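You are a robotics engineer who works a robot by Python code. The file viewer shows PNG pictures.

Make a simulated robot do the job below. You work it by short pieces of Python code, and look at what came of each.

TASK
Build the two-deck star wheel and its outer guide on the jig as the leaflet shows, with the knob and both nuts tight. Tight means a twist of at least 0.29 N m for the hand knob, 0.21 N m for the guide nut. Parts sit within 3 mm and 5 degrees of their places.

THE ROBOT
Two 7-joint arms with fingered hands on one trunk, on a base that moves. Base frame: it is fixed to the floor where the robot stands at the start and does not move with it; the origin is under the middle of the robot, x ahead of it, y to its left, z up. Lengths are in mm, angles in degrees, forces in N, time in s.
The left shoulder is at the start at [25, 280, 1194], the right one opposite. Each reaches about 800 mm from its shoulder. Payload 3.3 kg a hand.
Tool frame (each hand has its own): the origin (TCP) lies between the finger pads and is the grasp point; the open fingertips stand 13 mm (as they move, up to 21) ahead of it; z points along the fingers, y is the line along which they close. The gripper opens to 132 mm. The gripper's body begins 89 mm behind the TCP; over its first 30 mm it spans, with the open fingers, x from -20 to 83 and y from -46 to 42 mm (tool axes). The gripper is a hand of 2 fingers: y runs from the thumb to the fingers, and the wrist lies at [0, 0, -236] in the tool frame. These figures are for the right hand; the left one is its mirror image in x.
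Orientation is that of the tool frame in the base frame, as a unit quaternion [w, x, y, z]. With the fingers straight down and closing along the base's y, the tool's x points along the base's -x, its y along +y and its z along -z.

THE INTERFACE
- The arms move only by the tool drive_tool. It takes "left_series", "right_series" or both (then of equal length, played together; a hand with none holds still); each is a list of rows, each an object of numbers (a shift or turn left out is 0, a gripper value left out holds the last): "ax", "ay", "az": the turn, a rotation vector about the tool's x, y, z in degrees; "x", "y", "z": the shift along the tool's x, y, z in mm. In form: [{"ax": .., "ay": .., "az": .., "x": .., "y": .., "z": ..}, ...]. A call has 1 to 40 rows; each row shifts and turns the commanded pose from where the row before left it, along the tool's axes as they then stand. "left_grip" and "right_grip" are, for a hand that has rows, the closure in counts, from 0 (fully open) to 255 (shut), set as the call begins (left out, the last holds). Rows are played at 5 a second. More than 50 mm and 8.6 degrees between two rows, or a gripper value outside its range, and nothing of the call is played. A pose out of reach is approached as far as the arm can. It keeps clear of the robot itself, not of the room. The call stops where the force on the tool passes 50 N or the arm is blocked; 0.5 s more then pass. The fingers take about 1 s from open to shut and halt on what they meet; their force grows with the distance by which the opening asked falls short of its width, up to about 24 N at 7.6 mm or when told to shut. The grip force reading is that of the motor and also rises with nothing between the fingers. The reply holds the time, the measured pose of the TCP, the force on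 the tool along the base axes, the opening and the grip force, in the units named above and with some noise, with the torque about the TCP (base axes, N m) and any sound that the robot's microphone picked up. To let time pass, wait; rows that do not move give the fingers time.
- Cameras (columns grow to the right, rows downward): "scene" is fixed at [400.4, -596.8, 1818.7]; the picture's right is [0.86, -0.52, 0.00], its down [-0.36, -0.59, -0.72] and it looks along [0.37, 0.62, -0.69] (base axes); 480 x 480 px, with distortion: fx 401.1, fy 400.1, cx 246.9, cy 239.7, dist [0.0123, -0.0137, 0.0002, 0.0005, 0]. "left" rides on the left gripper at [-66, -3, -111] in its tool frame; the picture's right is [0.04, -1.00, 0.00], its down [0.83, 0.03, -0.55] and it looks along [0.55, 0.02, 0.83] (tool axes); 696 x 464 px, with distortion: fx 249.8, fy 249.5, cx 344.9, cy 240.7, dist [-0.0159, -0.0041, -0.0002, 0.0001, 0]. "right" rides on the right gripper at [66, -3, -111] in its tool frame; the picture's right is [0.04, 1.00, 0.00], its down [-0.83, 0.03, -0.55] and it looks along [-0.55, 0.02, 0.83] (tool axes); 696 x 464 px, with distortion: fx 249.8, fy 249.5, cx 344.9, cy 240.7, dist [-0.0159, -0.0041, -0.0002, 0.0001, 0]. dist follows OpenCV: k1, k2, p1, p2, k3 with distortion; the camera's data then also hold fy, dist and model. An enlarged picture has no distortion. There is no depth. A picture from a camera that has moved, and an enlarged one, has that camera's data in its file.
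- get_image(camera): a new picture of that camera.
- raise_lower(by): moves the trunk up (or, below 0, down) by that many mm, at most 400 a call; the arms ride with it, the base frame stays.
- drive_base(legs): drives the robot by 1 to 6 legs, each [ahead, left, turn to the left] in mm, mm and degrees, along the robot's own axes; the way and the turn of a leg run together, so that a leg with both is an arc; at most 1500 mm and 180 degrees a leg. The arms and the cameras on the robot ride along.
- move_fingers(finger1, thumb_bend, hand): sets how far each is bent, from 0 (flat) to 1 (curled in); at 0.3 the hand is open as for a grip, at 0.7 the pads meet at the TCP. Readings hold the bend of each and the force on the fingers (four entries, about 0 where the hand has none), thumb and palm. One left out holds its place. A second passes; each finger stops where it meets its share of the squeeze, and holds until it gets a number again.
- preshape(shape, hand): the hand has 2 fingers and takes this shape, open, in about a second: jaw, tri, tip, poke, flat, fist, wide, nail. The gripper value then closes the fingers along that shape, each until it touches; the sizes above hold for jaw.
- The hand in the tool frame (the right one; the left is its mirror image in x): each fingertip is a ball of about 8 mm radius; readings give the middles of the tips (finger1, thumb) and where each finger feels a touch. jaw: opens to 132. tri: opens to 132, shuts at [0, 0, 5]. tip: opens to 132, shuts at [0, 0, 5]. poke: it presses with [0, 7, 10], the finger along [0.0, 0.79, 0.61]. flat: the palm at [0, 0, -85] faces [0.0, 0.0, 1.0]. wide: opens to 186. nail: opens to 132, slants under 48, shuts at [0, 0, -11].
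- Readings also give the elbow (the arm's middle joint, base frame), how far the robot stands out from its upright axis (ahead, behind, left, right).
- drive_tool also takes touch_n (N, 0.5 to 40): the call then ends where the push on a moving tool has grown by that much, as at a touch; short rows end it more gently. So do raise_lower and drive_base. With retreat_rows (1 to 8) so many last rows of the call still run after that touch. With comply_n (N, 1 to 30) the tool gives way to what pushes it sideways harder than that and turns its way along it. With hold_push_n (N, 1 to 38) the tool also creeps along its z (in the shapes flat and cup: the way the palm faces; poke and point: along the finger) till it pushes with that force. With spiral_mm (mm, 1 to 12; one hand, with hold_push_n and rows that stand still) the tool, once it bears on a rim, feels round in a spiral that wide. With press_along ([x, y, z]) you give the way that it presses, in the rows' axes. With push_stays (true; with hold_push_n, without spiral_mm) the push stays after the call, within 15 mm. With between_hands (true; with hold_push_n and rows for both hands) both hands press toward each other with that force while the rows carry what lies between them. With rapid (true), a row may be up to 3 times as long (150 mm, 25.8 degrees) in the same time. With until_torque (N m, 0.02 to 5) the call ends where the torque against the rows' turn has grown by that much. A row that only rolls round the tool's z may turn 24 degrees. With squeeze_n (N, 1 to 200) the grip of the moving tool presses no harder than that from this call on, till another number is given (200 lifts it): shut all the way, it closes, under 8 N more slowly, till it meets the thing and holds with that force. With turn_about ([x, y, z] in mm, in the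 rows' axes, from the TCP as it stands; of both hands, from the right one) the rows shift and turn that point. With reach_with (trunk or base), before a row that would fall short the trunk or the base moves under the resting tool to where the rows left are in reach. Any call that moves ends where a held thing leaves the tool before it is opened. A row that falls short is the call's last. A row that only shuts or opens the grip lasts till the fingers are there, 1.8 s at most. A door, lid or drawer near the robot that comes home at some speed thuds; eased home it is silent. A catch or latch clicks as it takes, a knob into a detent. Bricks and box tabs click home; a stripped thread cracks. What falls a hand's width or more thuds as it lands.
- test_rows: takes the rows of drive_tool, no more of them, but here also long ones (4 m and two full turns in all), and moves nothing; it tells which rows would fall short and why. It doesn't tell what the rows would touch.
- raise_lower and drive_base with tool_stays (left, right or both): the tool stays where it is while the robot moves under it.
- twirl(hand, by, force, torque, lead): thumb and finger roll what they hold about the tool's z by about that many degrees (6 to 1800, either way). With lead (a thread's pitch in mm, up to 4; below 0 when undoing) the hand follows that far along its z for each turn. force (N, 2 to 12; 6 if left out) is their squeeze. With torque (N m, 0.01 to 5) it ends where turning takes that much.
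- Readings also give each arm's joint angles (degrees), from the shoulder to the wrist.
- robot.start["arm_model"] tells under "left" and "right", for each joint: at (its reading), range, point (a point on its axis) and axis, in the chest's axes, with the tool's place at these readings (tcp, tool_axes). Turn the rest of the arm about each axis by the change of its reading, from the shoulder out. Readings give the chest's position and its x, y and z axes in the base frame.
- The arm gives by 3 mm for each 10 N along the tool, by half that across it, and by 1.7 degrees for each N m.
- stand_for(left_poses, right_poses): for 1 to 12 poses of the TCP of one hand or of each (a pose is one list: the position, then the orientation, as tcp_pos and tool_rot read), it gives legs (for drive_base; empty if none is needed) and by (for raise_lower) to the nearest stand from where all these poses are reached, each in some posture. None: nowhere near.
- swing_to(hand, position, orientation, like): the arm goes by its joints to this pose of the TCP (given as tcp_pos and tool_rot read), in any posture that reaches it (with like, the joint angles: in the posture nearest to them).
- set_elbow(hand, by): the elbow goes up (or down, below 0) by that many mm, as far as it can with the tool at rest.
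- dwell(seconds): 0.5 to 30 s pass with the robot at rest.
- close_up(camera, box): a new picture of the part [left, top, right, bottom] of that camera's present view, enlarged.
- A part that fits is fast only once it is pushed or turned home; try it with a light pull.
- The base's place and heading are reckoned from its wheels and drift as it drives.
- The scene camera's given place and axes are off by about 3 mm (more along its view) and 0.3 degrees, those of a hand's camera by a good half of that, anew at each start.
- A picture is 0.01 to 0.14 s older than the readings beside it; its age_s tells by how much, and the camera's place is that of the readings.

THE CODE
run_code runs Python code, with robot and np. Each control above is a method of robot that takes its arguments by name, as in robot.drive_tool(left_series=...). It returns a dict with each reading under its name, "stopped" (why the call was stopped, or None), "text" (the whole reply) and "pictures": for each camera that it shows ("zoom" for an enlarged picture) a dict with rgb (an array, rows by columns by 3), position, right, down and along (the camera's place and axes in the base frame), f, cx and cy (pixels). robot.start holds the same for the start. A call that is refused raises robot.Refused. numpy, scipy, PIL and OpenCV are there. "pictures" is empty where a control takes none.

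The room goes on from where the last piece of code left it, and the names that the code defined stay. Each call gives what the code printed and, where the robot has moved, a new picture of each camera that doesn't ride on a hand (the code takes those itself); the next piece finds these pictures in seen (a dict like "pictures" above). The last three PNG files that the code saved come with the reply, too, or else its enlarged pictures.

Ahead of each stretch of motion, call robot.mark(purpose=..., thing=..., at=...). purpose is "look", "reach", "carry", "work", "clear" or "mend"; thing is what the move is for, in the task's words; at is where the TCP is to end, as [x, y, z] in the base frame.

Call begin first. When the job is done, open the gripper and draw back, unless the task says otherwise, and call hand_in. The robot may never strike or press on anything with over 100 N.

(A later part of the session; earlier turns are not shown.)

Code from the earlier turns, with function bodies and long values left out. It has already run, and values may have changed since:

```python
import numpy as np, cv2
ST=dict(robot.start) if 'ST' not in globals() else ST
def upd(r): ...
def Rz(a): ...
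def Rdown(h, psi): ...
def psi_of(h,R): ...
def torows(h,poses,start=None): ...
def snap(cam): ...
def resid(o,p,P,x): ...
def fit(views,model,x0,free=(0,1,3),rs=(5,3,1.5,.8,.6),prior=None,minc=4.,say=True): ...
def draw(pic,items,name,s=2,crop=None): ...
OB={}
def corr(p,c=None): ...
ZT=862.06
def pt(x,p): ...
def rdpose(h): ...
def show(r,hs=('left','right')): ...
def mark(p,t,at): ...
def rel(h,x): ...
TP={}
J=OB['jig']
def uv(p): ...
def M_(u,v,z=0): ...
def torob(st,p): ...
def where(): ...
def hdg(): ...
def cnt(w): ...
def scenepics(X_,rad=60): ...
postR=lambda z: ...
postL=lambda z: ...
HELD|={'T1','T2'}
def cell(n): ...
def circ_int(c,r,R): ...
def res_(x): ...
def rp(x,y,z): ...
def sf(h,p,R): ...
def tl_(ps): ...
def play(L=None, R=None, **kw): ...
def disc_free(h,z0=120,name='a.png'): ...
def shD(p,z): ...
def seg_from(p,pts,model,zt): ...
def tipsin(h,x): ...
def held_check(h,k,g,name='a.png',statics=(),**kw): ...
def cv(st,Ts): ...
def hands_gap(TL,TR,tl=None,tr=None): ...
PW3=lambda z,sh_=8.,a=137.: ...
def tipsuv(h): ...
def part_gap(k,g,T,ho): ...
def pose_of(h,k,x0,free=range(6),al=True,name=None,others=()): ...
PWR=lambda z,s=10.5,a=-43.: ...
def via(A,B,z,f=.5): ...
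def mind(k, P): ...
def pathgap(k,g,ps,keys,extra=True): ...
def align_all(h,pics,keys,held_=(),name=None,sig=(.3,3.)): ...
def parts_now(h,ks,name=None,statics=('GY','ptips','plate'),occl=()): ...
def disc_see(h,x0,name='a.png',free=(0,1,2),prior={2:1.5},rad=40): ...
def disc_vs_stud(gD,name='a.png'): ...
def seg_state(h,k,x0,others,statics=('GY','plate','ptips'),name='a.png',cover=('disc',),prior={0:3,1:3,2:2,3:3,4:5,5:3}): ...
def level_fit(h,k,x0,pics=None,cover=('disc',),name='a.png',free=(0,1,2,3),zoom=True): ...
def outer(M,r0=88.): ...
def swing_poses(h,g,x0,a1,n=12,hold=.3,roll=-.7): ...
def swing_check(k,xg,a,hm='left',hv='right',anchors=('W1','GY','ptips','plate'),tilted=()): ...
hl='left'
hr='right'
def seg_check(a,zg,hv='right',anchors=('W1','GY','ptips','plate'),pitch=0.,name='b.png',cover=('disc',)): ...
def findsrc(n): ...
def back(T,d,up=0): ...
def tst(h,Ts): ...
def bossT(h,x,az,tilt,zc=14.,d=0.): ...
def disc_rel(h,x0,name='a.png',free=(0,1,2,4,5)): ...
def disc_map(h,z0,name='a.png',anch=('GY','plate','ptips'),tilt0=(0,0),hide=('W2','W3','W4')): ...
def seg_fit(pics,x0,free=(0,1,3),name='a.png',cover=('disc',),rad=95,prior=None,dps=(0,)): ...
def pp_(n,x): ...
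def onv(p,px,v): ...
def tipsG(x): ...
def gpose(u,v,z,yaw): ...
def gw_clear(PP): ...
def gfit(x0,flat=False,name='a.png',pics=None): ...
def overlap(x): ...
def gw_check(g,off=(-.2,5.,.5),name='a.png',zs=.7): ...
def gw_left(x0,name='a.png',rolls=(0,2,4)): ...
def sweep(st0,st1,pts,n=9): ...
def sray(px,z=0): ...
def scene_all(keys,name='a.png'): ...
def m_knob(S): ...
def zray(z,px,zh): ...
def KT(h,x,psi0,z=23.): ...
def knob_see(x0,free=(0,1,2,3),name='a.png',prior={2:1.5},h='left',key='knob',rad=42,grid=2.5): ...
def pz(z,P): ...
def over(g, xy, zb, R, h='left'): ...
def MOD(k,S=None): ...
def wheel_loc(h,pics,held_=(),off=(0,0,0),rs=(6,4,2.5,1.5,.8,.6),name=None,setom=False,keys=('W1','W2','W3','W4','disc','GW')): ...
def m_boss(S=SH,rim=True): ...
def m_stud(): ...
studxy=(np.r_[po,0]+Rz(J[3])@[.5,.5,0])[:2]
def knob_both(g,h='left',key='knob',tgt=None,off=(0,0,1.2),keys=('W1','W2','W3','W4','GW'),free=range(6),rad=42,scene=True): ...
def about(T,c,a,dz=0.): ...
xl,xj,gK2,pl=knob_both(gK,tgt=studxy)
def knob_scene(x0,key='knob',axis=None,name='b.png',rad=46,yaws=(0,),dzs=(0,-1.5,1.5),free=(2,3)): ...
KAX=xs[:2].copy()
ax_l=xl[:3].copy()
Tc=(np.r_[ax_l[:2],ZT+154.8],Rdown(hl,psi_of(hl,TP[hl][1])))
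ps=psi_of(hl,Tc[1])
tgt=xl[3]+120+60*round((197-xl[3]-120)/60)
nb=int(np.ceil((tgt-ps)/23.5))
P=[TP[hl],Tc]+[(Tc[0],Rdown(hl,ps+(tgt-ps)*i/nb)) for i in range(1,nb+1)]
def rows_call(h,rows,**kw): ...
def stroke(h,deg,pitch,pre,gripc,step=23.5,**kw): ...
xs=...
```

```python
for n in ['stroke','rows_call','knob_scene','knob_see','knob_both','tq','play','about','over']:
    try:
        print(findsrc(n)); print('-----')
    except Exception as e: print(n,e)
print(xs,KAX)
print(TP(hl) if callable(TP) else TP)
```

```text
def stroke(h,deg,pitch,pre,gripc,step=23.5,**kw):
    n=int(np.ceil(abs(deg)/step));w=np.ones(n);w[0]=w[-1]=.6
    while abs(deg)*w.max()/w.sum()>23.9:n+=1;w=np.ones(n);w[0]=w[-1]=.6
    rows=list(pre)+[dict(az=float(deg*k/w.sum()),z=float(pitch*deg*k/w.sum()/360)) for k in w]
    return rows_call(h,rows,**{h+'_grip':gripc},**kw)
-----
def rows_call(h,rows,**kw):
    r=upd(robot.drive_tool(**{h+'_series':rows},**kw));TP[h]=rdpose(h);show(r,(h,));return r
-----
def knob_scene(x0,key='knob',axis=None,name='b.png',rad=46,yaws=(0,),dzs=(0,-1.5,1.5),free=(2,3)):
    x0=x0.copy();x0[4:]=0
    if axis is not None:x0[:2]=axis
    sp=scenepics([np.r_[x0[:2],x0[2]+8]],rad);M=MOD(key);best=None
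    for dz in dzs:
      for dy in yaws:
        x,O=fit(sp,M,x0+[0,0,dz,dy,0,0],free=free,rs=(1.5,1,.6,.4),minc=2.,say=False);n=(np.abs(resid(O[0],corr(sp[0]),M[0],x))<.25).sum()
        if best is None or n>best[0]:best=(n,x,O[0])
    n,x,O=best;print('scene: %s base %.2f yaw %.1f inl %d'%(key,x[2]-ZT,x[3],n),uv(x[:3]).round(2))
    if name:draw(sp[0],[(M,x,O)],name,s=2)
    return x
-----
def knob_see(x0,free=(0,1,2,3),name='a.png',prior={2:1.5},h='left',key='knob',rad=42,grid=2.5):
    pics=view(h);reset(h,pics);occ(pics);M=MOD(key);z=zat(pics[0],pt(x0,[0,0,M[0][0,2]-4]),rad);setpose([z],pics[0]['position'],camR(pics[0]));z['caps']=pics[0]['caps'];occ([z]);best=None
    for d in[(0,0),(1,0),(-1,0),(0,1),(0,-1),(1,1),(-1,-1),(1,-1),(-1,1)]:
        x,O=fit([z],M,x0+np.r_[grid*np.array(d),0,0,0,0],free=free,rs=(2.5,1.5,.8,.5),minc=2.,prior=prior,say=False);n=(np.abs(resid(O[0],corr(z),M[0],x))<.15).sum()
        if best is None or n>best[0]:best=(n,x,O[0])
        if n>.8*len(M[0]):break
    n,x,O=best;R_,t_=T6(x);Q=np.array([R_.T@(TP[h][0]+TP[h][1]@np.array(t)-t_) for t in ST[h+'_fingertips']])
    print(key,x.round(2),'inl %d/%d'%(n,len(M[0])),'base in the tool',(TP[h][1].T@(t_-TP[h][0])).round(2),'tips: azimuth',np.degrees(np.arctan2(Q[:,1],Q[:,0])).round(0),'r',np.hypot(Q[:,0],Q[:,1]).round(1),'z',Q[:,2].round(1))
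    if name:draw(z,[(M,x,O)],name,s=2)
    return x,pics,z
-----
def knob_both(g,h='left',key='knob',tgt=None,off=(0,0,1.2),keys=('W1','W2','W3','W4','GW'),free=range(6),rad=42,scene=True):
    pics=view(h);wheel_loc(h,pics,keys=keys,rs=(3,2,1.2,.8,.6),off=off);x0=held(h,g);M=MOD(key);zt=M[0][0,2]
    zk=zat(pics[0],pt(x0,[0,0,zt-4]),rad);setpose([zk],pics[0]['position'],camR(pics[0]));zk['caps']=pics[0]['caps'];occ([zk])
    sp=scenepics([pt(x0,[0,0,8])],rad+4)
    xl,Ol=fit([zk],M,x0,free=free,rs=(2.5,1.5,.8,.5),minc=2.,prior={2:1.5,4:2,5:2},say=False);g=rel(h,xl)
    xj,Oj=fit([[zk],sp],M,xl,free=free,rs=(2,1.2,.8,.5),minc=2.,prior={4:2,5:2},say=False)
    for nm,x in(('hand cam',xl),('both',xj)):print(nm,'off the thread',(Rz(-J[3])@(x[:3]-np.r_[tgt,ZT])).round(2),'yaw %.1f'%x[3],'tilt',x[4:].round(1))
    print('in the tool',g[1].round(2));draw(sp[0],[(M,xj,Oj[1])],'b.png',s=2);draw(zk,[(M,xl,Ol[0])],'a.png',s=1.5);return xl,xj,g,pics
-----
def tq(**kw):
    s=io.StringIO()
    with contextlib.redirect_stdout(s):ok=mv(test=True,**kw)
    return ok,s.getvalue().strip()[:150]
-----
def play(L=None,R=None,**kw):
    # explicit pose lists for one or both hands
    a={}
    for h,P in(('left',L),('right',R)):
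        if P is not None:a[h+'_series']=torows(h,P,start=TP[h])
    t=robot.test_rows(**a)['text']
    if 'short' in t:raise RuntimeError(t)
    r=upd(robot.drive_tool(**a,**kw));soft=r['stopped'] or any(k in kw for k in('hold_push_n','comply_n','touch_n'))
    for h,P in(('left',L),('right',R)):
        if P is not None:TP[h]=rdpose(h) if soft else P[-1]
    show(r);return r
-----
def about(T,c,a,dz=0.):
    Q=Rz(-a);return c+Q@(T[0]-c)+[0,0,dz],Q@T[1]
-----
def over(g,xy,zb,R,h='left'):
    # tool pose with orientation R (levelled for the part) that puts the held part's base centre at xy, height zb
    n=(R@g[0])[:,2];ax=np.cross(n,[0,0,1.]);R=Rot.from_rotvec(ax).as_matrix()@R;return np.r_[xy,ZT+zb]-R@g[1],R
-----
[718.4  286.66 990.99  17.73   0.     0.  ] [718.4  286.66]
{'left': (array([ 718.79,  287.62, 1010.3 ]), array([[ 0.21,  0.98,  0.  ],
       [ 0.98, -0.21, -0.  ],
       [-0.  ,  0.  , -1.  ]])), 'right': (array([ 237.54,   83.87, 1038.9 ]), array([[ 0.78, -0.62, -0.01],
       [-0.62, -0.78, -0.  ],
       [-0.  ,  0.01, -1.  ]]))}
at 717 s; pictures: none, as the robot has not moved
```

```python
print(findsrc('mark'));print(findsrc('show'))
mark('work','red hand knob',TP[hl][0])
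r=stroke(hl,-300,0,[dict(x=0)],cnt(60))
def turnrows(degs,pitch): return [dict(az=float(a),z=float(pitch*a/360)) for a in degs]
degs=[14]+[23]*6+[18,15,15]+[12]*7+[8,8]
print(sum(degs))
r=rows_call(hl,[dict(x=0)]*2+turnrows(degs,1.5),left_grip=cnt(32),until_torque=.12)
print(r['text'])
xs=knob_scene(xs,axis=KAX,dzs=(-1.25,0),yaws=(0,20,40))
```

```text
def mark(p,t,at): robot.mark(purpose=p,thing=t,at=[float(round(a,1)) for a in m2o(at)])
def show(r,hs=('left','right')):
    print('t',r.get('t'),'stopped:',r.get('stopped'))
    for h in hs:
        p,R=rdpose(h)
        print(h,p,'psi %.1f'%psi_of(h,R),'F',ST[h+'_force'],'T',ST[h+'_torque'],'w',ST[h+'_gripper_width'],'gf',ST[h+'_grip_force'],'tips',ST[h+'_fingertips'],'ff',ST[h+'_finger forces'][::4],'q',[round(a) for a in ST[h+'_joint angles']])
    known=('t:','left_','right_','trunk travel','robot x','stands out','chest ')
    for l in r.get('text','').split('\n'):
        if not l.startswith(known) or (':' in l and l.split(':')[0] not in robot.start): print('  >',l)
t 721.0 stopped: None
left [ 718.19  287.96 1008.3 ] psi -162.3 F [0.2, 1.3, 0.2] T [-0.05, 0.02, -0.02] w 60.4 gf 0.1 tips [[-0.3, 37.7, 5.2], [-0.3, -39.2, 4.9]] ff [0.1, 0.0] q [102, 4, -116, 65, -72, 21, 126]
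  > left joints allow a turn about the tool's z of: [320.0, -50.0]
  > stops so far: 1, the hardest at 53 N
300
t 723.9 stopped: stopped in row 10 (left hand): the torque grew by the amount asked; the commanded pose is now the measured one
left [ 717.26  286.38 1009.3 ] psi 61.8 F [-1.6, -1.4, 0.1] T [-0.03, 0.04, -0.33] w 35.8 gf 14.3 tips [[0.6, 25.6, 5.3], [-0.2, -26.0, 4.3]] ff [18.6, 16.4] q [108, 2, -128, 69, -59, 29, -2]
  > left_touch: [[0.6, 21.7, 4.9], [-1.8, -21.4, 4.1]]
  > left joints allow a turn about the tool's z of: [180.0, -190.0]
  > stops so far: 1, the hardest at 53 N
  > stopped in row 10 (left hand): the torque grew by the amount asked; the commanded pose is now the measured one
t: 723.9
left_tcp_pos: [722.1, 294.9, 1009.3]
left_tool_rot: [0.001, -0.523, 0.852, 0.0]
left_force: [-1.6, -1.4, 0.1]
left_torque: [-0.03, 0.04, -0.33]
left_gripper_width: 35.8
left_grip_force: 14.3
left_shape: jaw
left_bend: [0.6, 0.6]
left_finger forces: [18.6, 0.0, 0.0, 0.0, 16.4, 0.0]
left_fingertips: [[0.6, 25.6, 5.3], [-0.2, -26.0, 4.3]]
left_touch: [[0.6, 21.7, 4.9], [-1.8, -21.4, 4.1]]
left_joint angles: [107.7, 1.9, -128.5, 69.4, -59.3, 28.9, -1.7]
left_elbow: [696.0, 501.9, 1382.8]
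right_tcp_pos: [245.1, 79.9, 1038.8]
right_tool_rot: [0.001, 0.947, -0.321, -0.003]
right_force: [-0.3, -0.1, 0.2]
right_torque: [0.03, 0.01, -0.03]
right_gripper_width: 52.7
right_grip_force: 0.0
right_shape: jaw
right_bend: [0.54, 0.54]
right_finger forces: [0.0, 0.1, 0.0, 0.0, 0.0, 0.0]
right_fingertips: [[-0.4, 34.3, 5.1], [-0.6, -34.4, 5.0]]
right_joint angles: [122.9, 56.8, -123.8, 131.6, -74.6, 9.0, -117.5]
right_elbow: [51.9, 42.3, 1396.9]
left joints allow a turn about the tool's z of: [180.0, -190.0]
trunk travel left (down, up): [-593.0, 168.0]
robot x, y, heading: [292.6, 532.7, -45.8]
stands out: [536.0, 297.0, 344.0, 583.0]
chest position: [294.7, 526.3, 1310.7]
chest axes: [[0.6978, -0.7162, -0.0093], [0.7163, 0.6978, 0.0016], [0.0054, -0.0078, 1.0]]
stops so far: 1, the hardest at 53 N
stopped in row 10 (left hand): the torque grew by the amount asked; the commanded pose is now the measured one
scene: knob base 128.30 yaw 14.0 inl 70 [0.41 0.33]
at 724 s; pictures: scene, b.png
```

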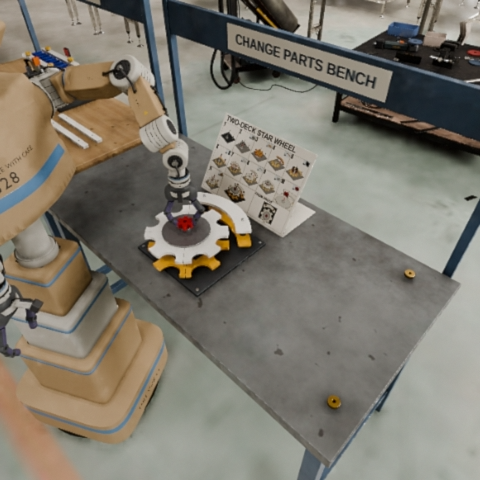

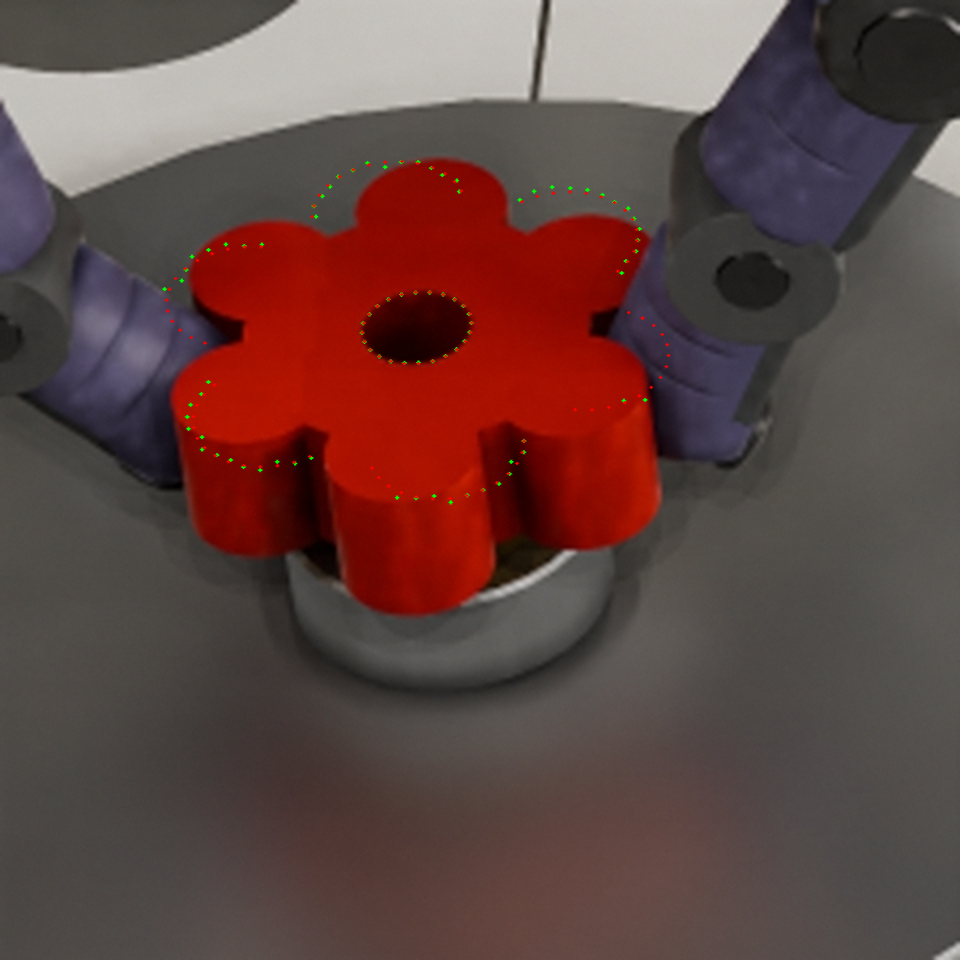

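```python
xs=knob_scene(xs,axis=KAX,dzs=(0,),yaws=(10,20,30,40,50))
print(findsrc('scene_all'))
scene_all(['W1','W2','W3','W4','GW','disc'])
```

```text
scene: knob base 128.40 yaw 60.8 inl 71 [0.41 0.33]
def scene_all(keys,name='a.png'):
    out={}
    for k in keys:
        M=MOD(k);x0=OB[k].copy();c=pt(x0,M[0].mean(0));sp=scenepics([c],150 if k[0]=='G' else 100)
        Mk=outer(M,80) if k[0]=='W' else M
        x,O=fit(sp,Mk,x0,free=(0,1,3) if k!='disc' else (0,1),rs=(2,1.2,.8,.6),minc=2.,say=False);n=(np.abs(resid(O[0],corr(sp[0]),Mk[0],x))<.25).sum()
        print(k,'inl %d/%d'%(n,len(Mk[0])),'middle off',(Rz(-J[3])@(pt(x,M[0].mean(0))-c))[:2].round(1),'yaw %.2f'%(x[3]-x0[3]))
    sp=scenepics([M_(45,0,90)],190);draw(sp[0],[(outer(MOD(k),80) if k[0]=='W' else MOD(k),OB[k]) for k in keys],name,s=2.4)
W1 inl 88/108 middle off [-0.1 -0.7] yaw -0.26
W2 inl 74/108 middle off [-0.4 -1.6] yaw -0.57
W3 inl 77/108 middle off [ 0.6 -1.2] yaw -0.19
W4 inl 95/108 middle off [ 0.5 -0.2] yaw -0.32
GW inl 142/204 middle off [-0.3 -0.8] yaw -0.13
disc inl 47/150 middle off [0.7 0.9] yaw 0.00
at 724 s; pictures: b.png, a.png
```

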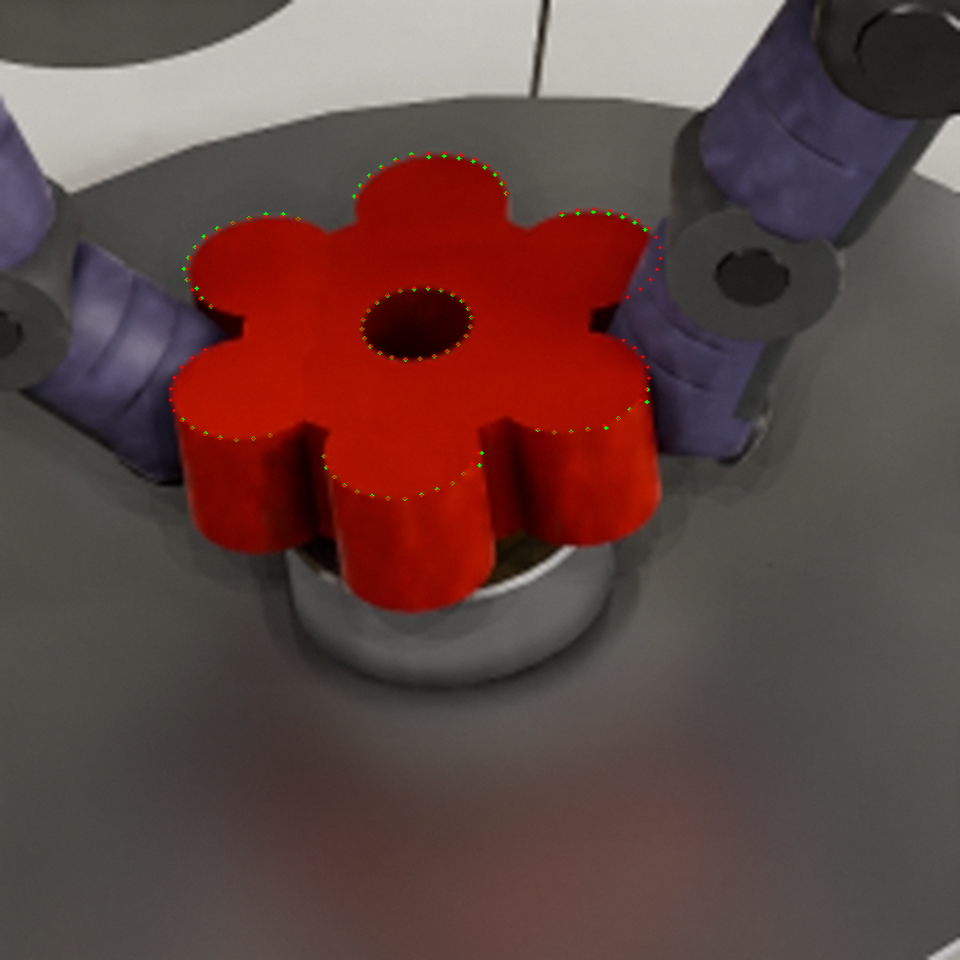

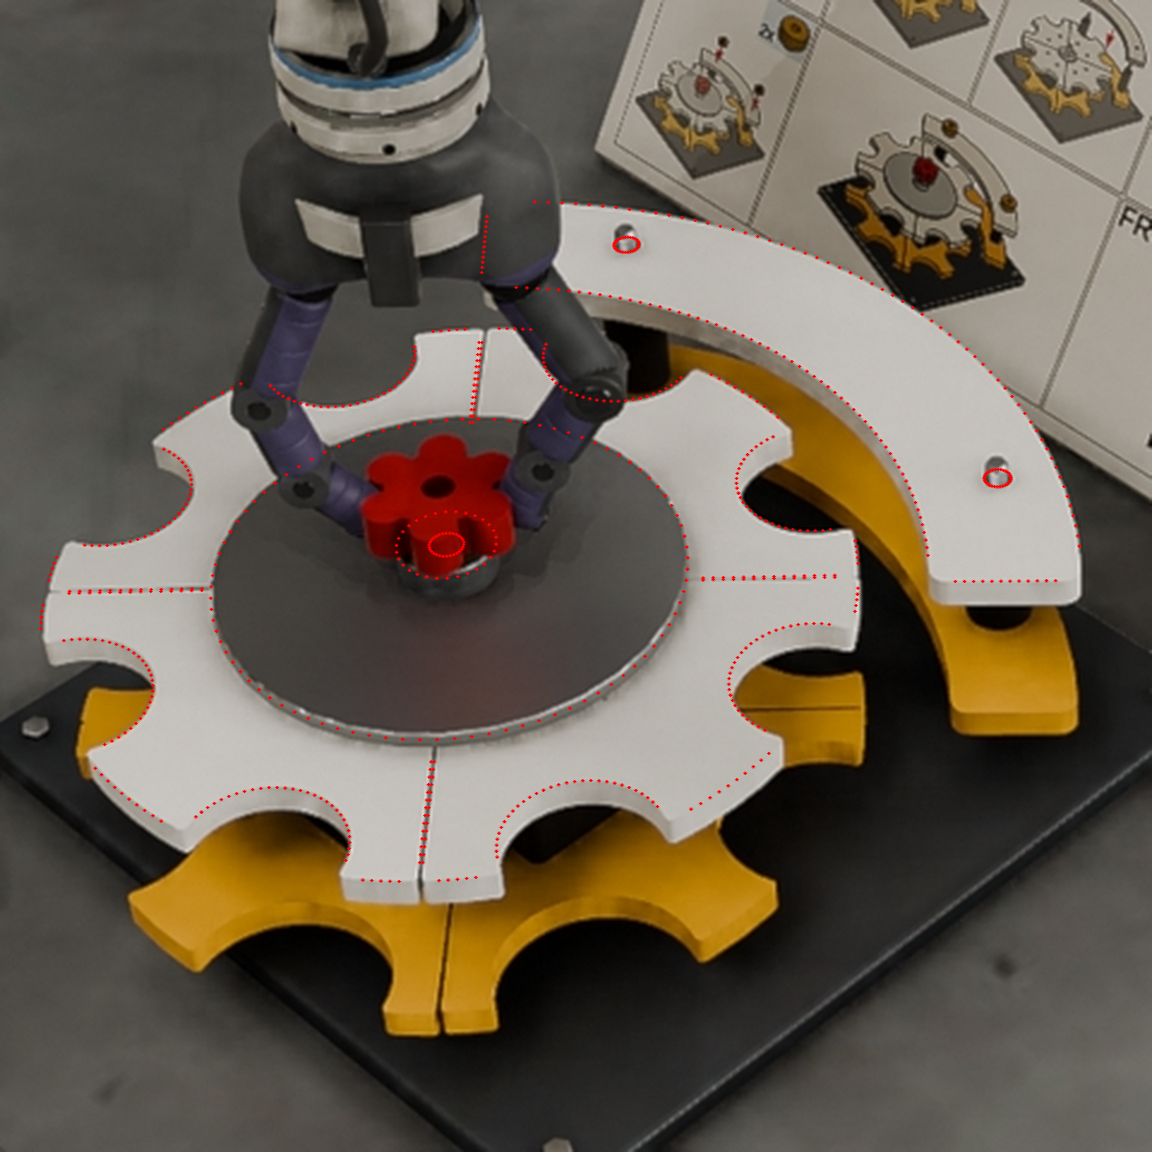

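```python
mark('work','red hand knob',TP[hl][0])
r=rows_call(hl,[dict(az=1.)]*6+[dict(x=0)]*3,left_grip=cnt(27),until_torque=.85)
print([l for l in r['text'].split('\n') if 'mean' in l or 'sound' in l or 'torque' in l])
xs=knob_scene(xs,axis=KAX,dzs=(0,),yaws=(0,-5,-10))
```

```text
t 726.1 stopped: None
left [ 717.06  286.28 1009.3 ] psi 57.0 F [1.8, 0.8, 0.5] T [0.03, 0.0, 0.44] w 35.4 gf 24.2 tips [[0.6, 25.6, 5.3], [-0.1, -23.8, 4.5]] ff [25.5, 26.6] q [107, 2, -127, 69, -62, 28, -8]
  > left_mean force: [1.24, 1.17, -0.1]
  > left_touch: [[-1.3, 21.1, 4.9], [1.3, -20.2, 4.5]]
  > right_mean force: [0.09, 0.07, 0.11]
  > left joints allow a turn about the tool's z of: [180.0, -190.0]
  > stops so far: 1, the hardest at 53 N
['left_mean force: [1.24, 1.17, -0.1]', 'left_torque: [0.03, 0.0, 0.44]', 'right_mean force: [0.09, 0.07, 0.11]', 'right_torque: [0.0, 0.01, -0.04]']
scene: knob base 128.38 yaw 58.1 inl 75 [0.41 0.33]
at 726 s; pictures: scene, b.png
```

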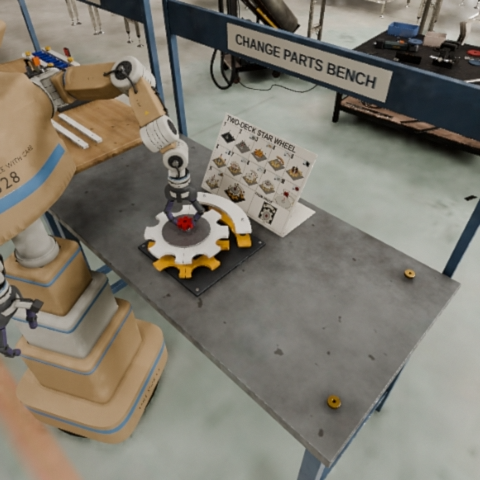

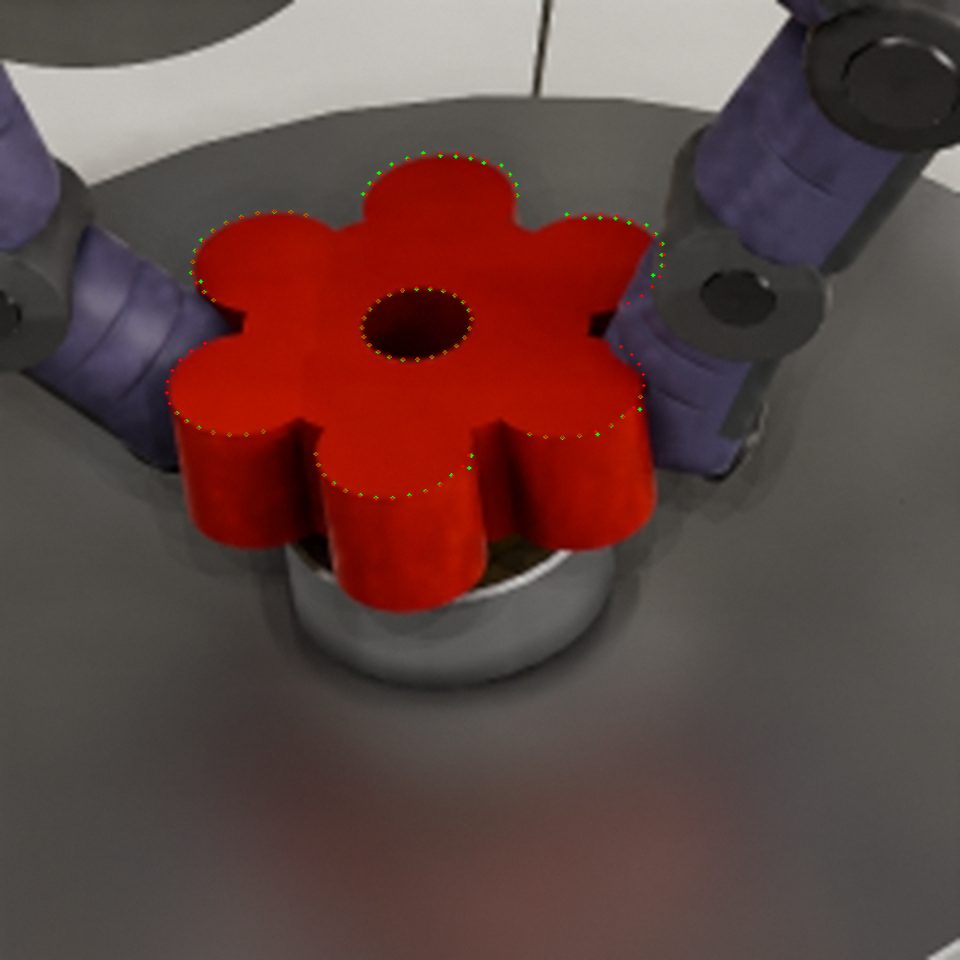

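```python
scene_all(['W1','W2','W3','W4','GW'])
print(OB['W1'],OB['hub'] if 'hub' in OB else None, J)
```

```text
W1 inl 89/108 middle off [-0.3 -0.7] yaw -0.36
W2 inl 69/108 middle off [-0.4 -1.9] yaw -0.64
W3 inl 82/108 middle off [ 0.7 -1.2] yaw -0.27
W4 inl 90/108 middle off [0.8 0. ] yaw -0.48
GW inl 143/204 middle off [-0.3 -0.8] yaw -0.12
[718.3  286.1  962.06 -74.4    0.     0.  ] [718.3  286.1  892.06  15.6    0.     0.  ] [718.09 286.24 862.06  15.35   0.     0.  ]
at 726 s; pictures: a.png
```

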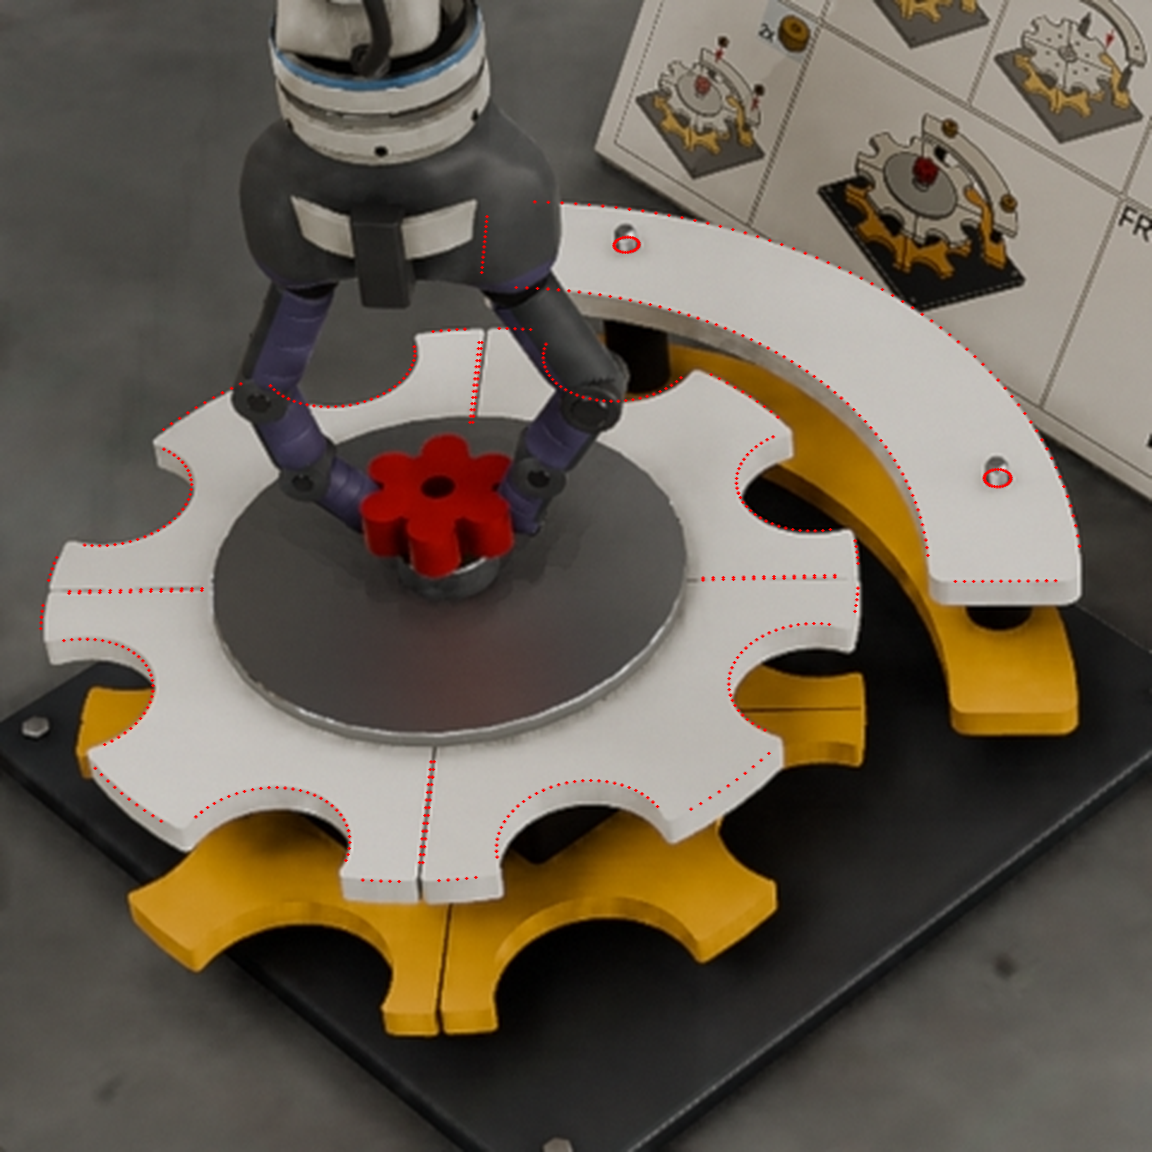

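```python
print(OB['N1'],OB['N2'],uv(OB['N1'][:3]),uv(OB['N2'][:3]))
M=MOD('N1');print(M[0].shape,np.unique(M[0][:,2].round(2)),np.unique(np.hypot(M[0][:,0],M[0][:,1]).round(2)))
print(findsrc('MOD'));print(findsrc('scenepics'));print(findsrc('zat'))
from PIL import Image
ims=[]
for k in('N1','N2'):
    sp=scenepics([pt(OB[k],[0,0,8])],28)
    draw(sp[0],[(MOD(k),OB[k])],'t.png',s=1.3);ims.append(np.array(Image.open('t.png').convert('RGB')))
    ims.append(np.array(Image.fromarray(sp[0]['rgb']).resize(ims[-1].shape[1::-1])))
Image.fromarray(np.vstack([np.hstack(ims[:2]),np.hstack(ims[2:])])).save('a.png')
z=robot.close_up(camera='scene',box=[222,180,292,235])['pictures']['zoom']
Image.fromarray(z['rgb']).resize((z['rgb'].shape[1]*2,z['rgb'].shape[0]*2),Image.LANCZOS).save('b.png')
import os;os.remove('t.png')
```

```text
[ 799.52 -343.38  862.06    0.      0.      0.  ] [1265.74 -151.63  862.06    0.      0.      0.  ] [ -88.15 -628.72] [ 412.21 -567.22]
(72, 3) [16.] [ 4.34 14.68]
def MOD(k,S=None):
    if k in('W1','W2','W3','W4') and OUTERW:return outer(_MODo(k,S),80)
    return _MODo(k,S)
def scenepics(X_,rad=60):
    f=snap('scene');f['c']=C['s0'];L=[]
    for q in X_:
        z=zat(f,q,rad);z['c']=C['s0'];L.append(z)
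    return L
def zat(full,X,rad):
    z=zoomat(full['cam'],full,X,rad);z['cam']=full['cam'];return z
at 726 s; pictures: a.png, b.png
```

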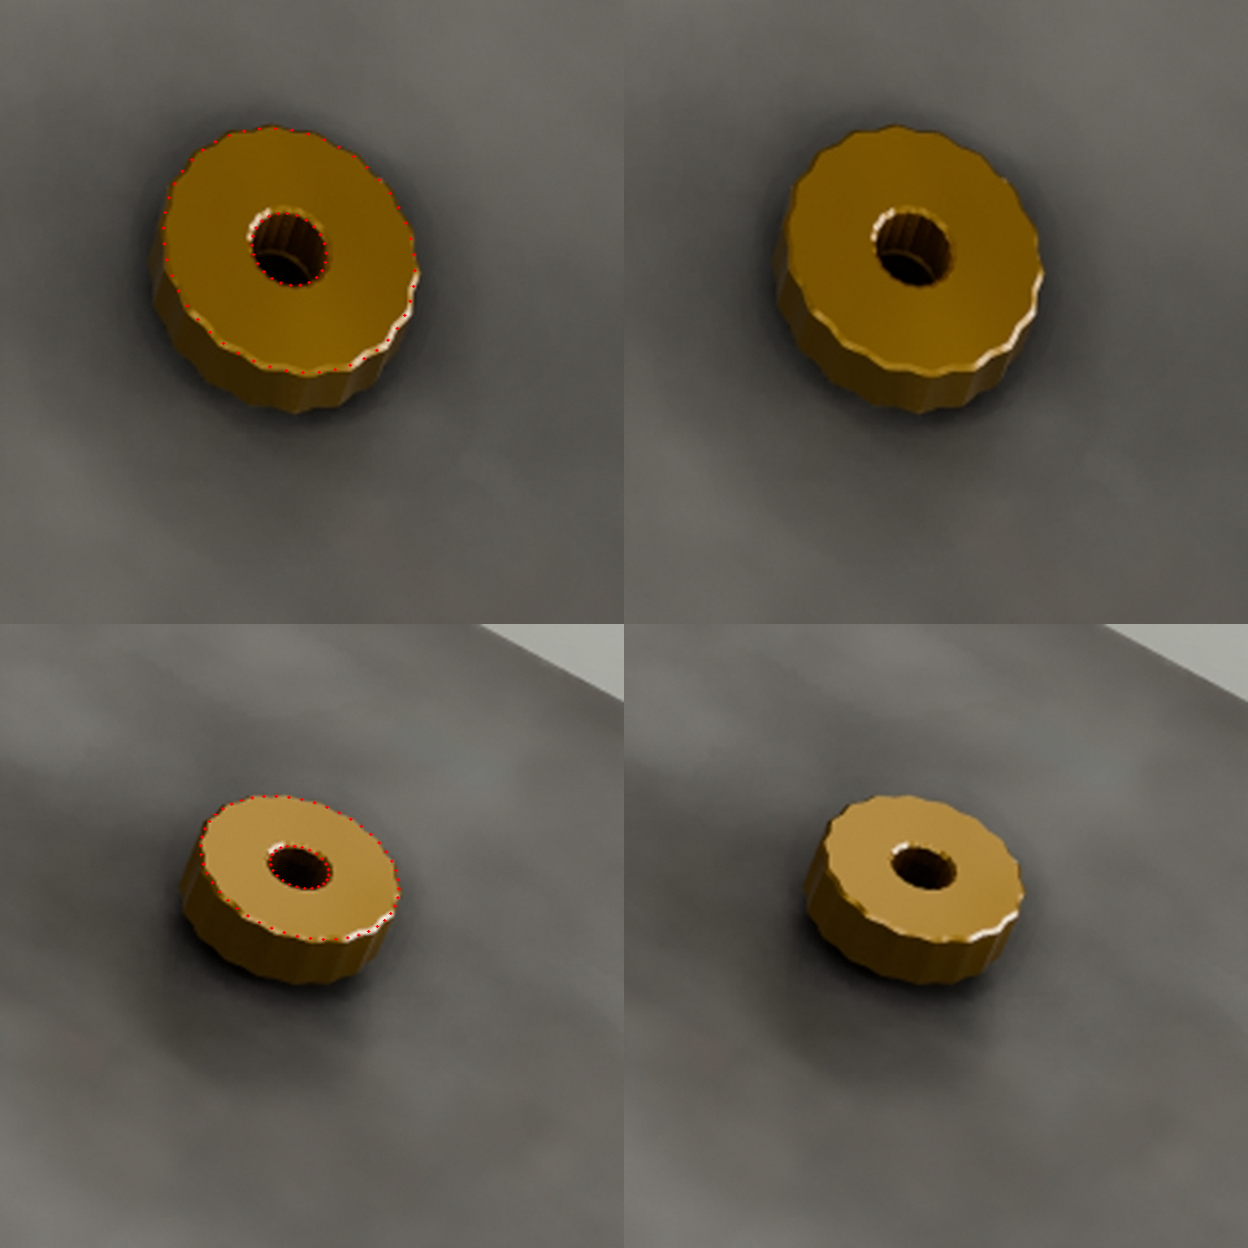

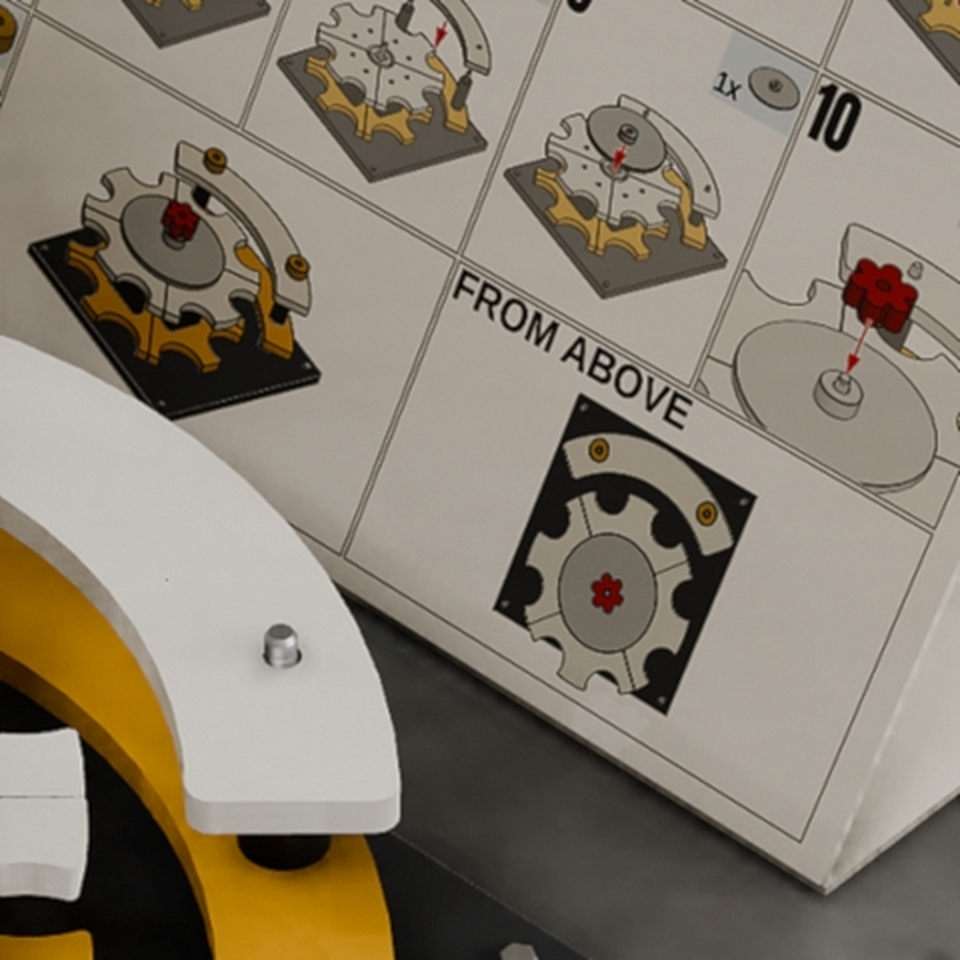

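```python
f=snap('right')
print(f.keys())
Image.fromarray(f['rgb']).save('a.png')
z=robot.close_up(camera='scene',box=[203,166,233,196])['pictures']['zoom']
Image.fromarray(z['rgb']).resize((960,960),Image.LANCZOS).save('b.png')
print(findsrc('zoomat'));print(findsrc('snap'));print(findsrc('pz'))
```

```text
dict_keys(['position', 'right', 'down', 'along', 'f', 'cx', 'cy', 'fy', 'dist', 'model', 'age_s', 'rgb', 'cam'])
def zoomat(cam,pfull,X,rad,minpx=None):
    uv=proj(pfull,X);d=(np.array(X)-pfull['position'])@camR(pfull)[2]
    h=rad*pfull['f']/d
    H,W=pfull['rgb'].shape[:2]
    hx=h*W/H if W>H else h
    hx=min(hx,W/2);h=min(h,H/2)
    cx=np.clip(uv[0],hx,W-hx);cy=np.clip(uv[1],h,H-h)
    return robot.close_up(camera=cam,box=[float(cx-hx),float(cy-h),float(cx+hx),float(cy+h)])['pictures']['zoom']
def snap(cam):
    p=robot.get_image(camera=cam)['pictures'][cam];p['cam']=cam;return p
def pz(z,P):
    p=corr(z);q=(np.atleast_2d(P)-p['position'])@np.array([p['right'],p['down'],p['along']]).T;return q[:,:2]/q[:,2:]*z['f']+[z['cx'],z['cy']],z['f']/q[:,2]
at 726 s; pictures: a.png, b.png
```

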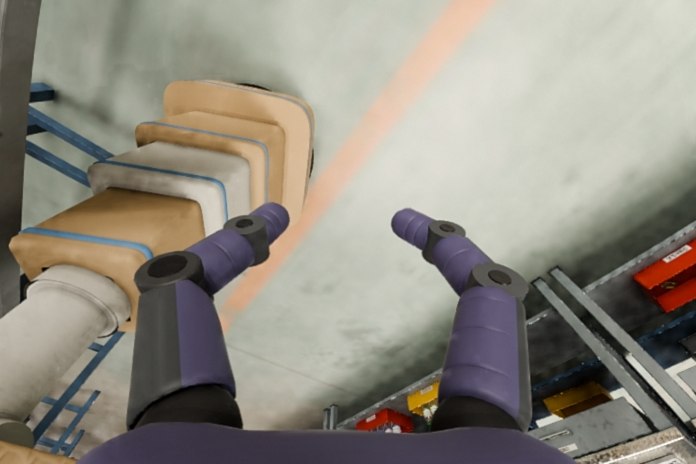

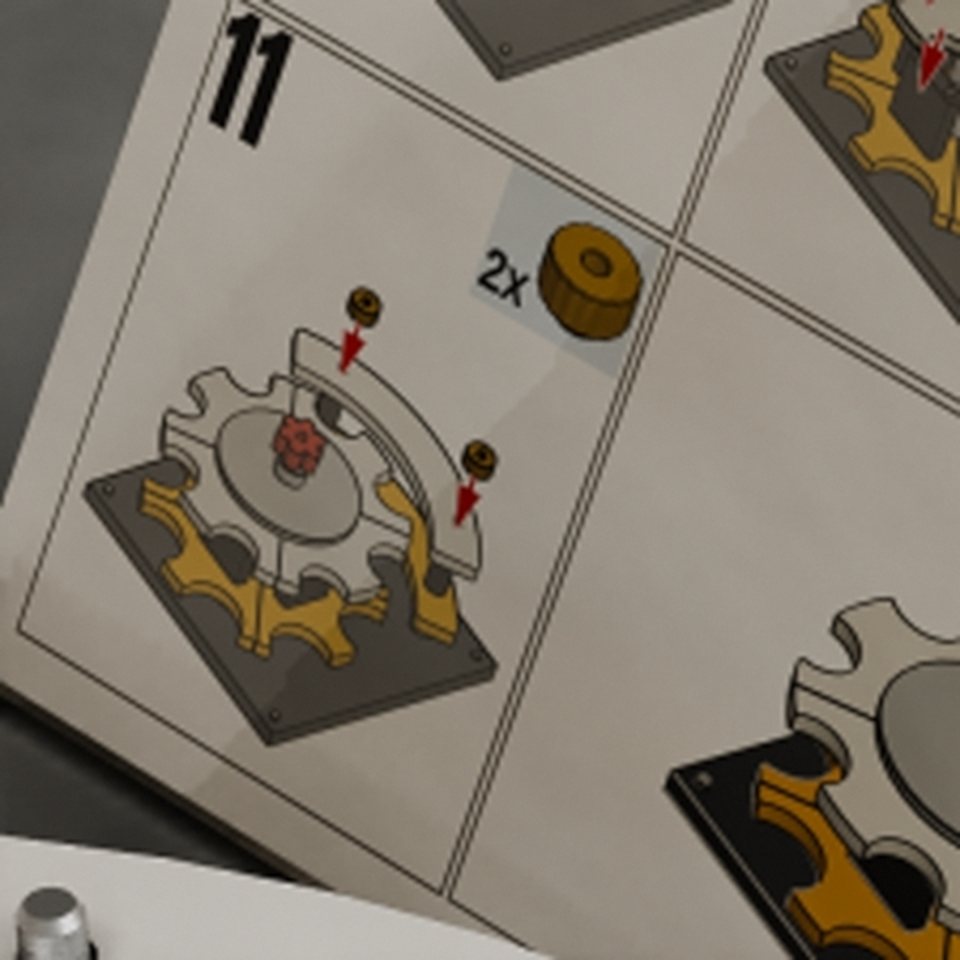

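```python
print(where(),torob(where(),uv(TP[hr][0])),psi_of(hr,TP[hr][1])-hdg(),psi_of(hl,TP[hl][1])-hdg())
sI=(-347,75,17)
sweep(where(),sI,[(290,-350),(330,300)])
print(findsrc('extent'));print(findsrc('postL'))
n1=OB['N1'][:3].copy()
for q in(uv(n1),(157.7,91)):
    r_=torob(sI,q);print(r_,np.hypot(*(r_-[25,-280])))
print(ST['right_joint angles'],ST['chest position'],ST['trunk travel left (down, up)'])
```

```text
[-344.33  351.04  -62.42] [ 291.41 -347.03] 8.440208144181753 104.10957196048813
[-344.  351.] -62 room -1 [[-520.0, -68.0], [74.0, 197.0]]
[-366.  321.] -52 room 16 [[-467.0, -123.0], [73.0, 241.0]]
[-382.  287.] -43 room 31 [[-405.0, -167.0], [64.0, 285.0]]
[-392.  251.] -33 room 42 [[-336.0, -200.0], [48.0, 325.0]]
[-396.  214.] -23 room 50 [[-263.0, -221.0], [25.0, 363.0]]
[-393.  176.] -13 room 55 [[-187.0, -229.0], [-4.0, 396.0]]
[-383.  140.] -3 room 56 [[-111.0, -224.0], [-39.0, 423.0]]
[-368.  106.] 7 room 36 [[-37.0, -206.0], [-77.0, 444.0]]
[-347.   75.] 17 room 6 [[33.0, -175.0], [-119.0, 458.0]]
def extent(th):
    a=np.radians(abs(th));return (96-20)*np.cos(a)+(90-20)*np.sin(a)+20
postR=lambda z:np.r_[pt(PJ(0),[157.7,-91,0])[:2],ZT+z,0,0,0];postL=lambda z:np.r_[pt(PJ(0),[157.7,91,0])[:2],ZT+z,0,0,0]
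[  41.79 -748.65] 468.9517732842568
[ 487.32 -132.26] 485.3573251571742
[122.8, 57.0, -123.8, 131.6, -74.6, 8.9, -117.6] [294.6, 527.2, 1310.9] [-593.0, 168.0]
at 726 s; pictures: none, as the robot has not moved
```

```python
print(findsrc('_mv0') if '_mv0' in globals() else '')
import inspect
hI=sI[2]+J[3]
pL=postL(110)[:3];pR=postR(110)[:3]
for pn in(-30,-45,-60):
  for pp in(60,75):
    Ts=[(n1+[0,0,90],Rdown(hr,hI+pn)),(n1+[0,0,16],Rdown(hr,hI+pn)),(n1+[0,0,100],Rdown(hr,hI+pn)),(M_(100,-330,175),Rdown(hr,hI+(pn+pp)/2)),(pL+[0,0,55],Rdown(hr,hI+pp)),(pL+[0,0,16],Rdown(hr,hI+pp))]+[(pL+[0,0,16],Rdown(hr,hI+pp-a)) for a in(100,200,300)]
    print(pn,pp,tst(hr,cv(sI,Ts)))
```

```text
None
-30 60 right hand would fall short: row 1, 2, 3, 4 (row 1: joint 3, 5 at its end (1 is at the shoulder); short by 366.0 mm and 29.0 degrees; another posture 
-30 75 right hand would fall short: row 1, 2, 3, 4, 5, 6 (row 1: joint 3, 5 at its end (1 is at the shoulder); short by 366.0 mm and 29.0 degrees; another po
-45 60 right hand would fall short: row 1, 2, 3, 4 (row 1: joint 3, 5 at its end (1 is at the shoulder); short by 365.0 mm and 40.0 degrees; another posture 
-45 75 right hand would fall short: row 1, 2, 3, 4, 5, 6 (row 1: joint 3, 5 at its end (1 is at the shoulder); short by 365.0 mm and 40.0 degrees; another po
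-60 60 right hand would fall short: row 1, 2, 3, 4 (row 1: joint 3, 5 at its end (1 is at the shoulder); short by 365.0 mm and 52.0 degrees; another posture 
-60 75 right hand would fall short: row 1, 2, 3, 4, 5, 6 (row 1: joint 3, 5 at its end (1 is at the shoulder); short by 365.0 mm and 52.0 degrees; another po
at 726 s; pictures: scene
```

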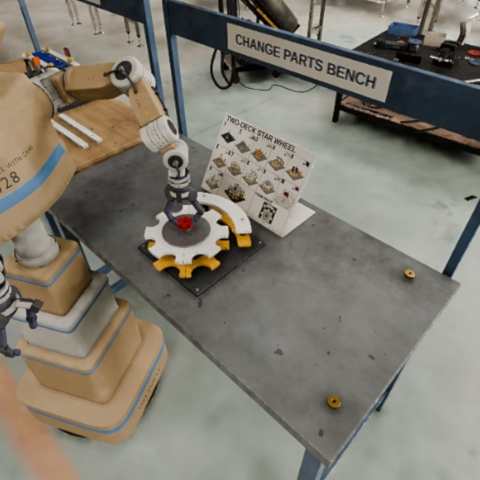

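```python
def tst2(h,Ts):
    r=robot.test_rows(**{h+'_series':torows(h,Ts,start=TP[h])});t=[l for l in r['text'].split('\n') if 'fingertips' not in l];return ' || '.join(l[:260] for l in t)
def robI(st,x,y,z):
    q=Rz(st[2])@np.array([x,y,0.]);return M_(st[0]+q[0],st[1]+q[1],z)
def arcR(st,az,r,z): return robI(st,25+r*np.cos(np.radians(az)),-280+r*np.sin(np.radians(az)),z)
for pn in(-20,-45):
    Ts=[(arcR(sI,-25,420,160),Rdown(hr,hI+0)),(arcR(sI,-50,460,130),Rdown(hr,hI+pn*.4)),(arcR(sI,-70,470,110),Rdown(hr,hI+pn*.7)),(n1+[0,0,90],Rdown(hr,hI+pn)),(n1+[0,0,16],Rdown(hr,hI+pn))]
    print(pn,tst2(hr,cv(sI,Ts)))
```

```text
-20 right hand would fall short: row 2, 3, 4, 5 (row 2: joint 3, 7 at its end (1 is at the shoulder); short by 14.0 mm and 0.0 degrees; another posture of the arm reaches the last pose; with reach_with the robot looks for a place from which the rows are in reach)
-45 right hand would fall short: row 3, 4, 5 (row 3: joint 3, 7 at its end (1 is at the shoulder); short by 82.0 mm and 6.0 degrees; another posture of the arm reaches the last pose; with reach_with the robot looks for a place from which the rows are in reach)
at 726 s; pictures: scene
```

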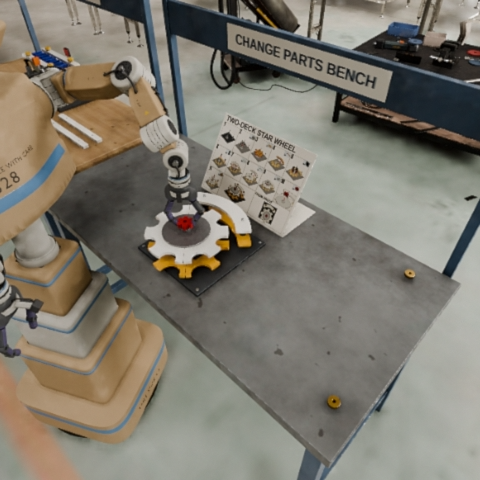

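```python
print([ (j['range']) for j in robot.start['arm_model']['right']['joints']] if 'joints' in robot.start['arm_model']['right'] else robot.start['arm_model']['right'])
for pn in(-80,-110,-140):
    Ts=[(arcR(sI,-25,420,160),Rdown(hr,hI+pn*.15)),(arcR(sI,-50,460,130),Rdown(hr,hI+pn*.5)),(arcR(sI,-70,470,110),Rdown(hr,hI+pn*.8)),(n1+[0,0,90],Rdown(hr,hI+pn)),(n1+[0,0,16],Rdown(hr,hI+pn))]
    print(pn,tst2(hr,cv(sI,Ts)))
```

```text
{'at': [135.71, 15.51, -107.07, 94.22, -83.7, 41.73, 74.52], 'range': [[-66.0, 170.0], [-23.0, 147.0], [-147.0, 147.0], [2.0, 144.0], [-84.0, 84.0], [-115.0, 115.0], [-172.0, 172.0]], 'point': [[15.3, -213.9, 0.9], [15.3, -280.0, 0.9], [73.9, -303.3, 61.4], [221.5, -331.7, 202.0], [308.2, -151.6, 207.3], [355.3, -164.2, 156.0], [357.1, -164.2, 101.0]], 'axis': [[0.0, -1.0, 0.0002], [0.7185, -0.0001, -0.6955], [0.6701, -0.2673, 0.6924], [-0.6323, 0.2831, 0.7212], [0.697, -0.1987, 0.689], [0.267, 0.9637, 0.0079], [0.0328, -0.0009, -0.9995]], 'slides': [False, False, False, False, False, False, False], 'tcp': [363.1, -164.4, -80.2], 'tool_axes': [[-0.9995, 0.0001, -0.0328], [0.0002, 1.0, -0.0009], [0.0328, -0.0009, -0.9995]]}
-80 every row is in reach
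-110 every row is in reach
-140 every row is in reach
at 726 s; pictures: scene
```

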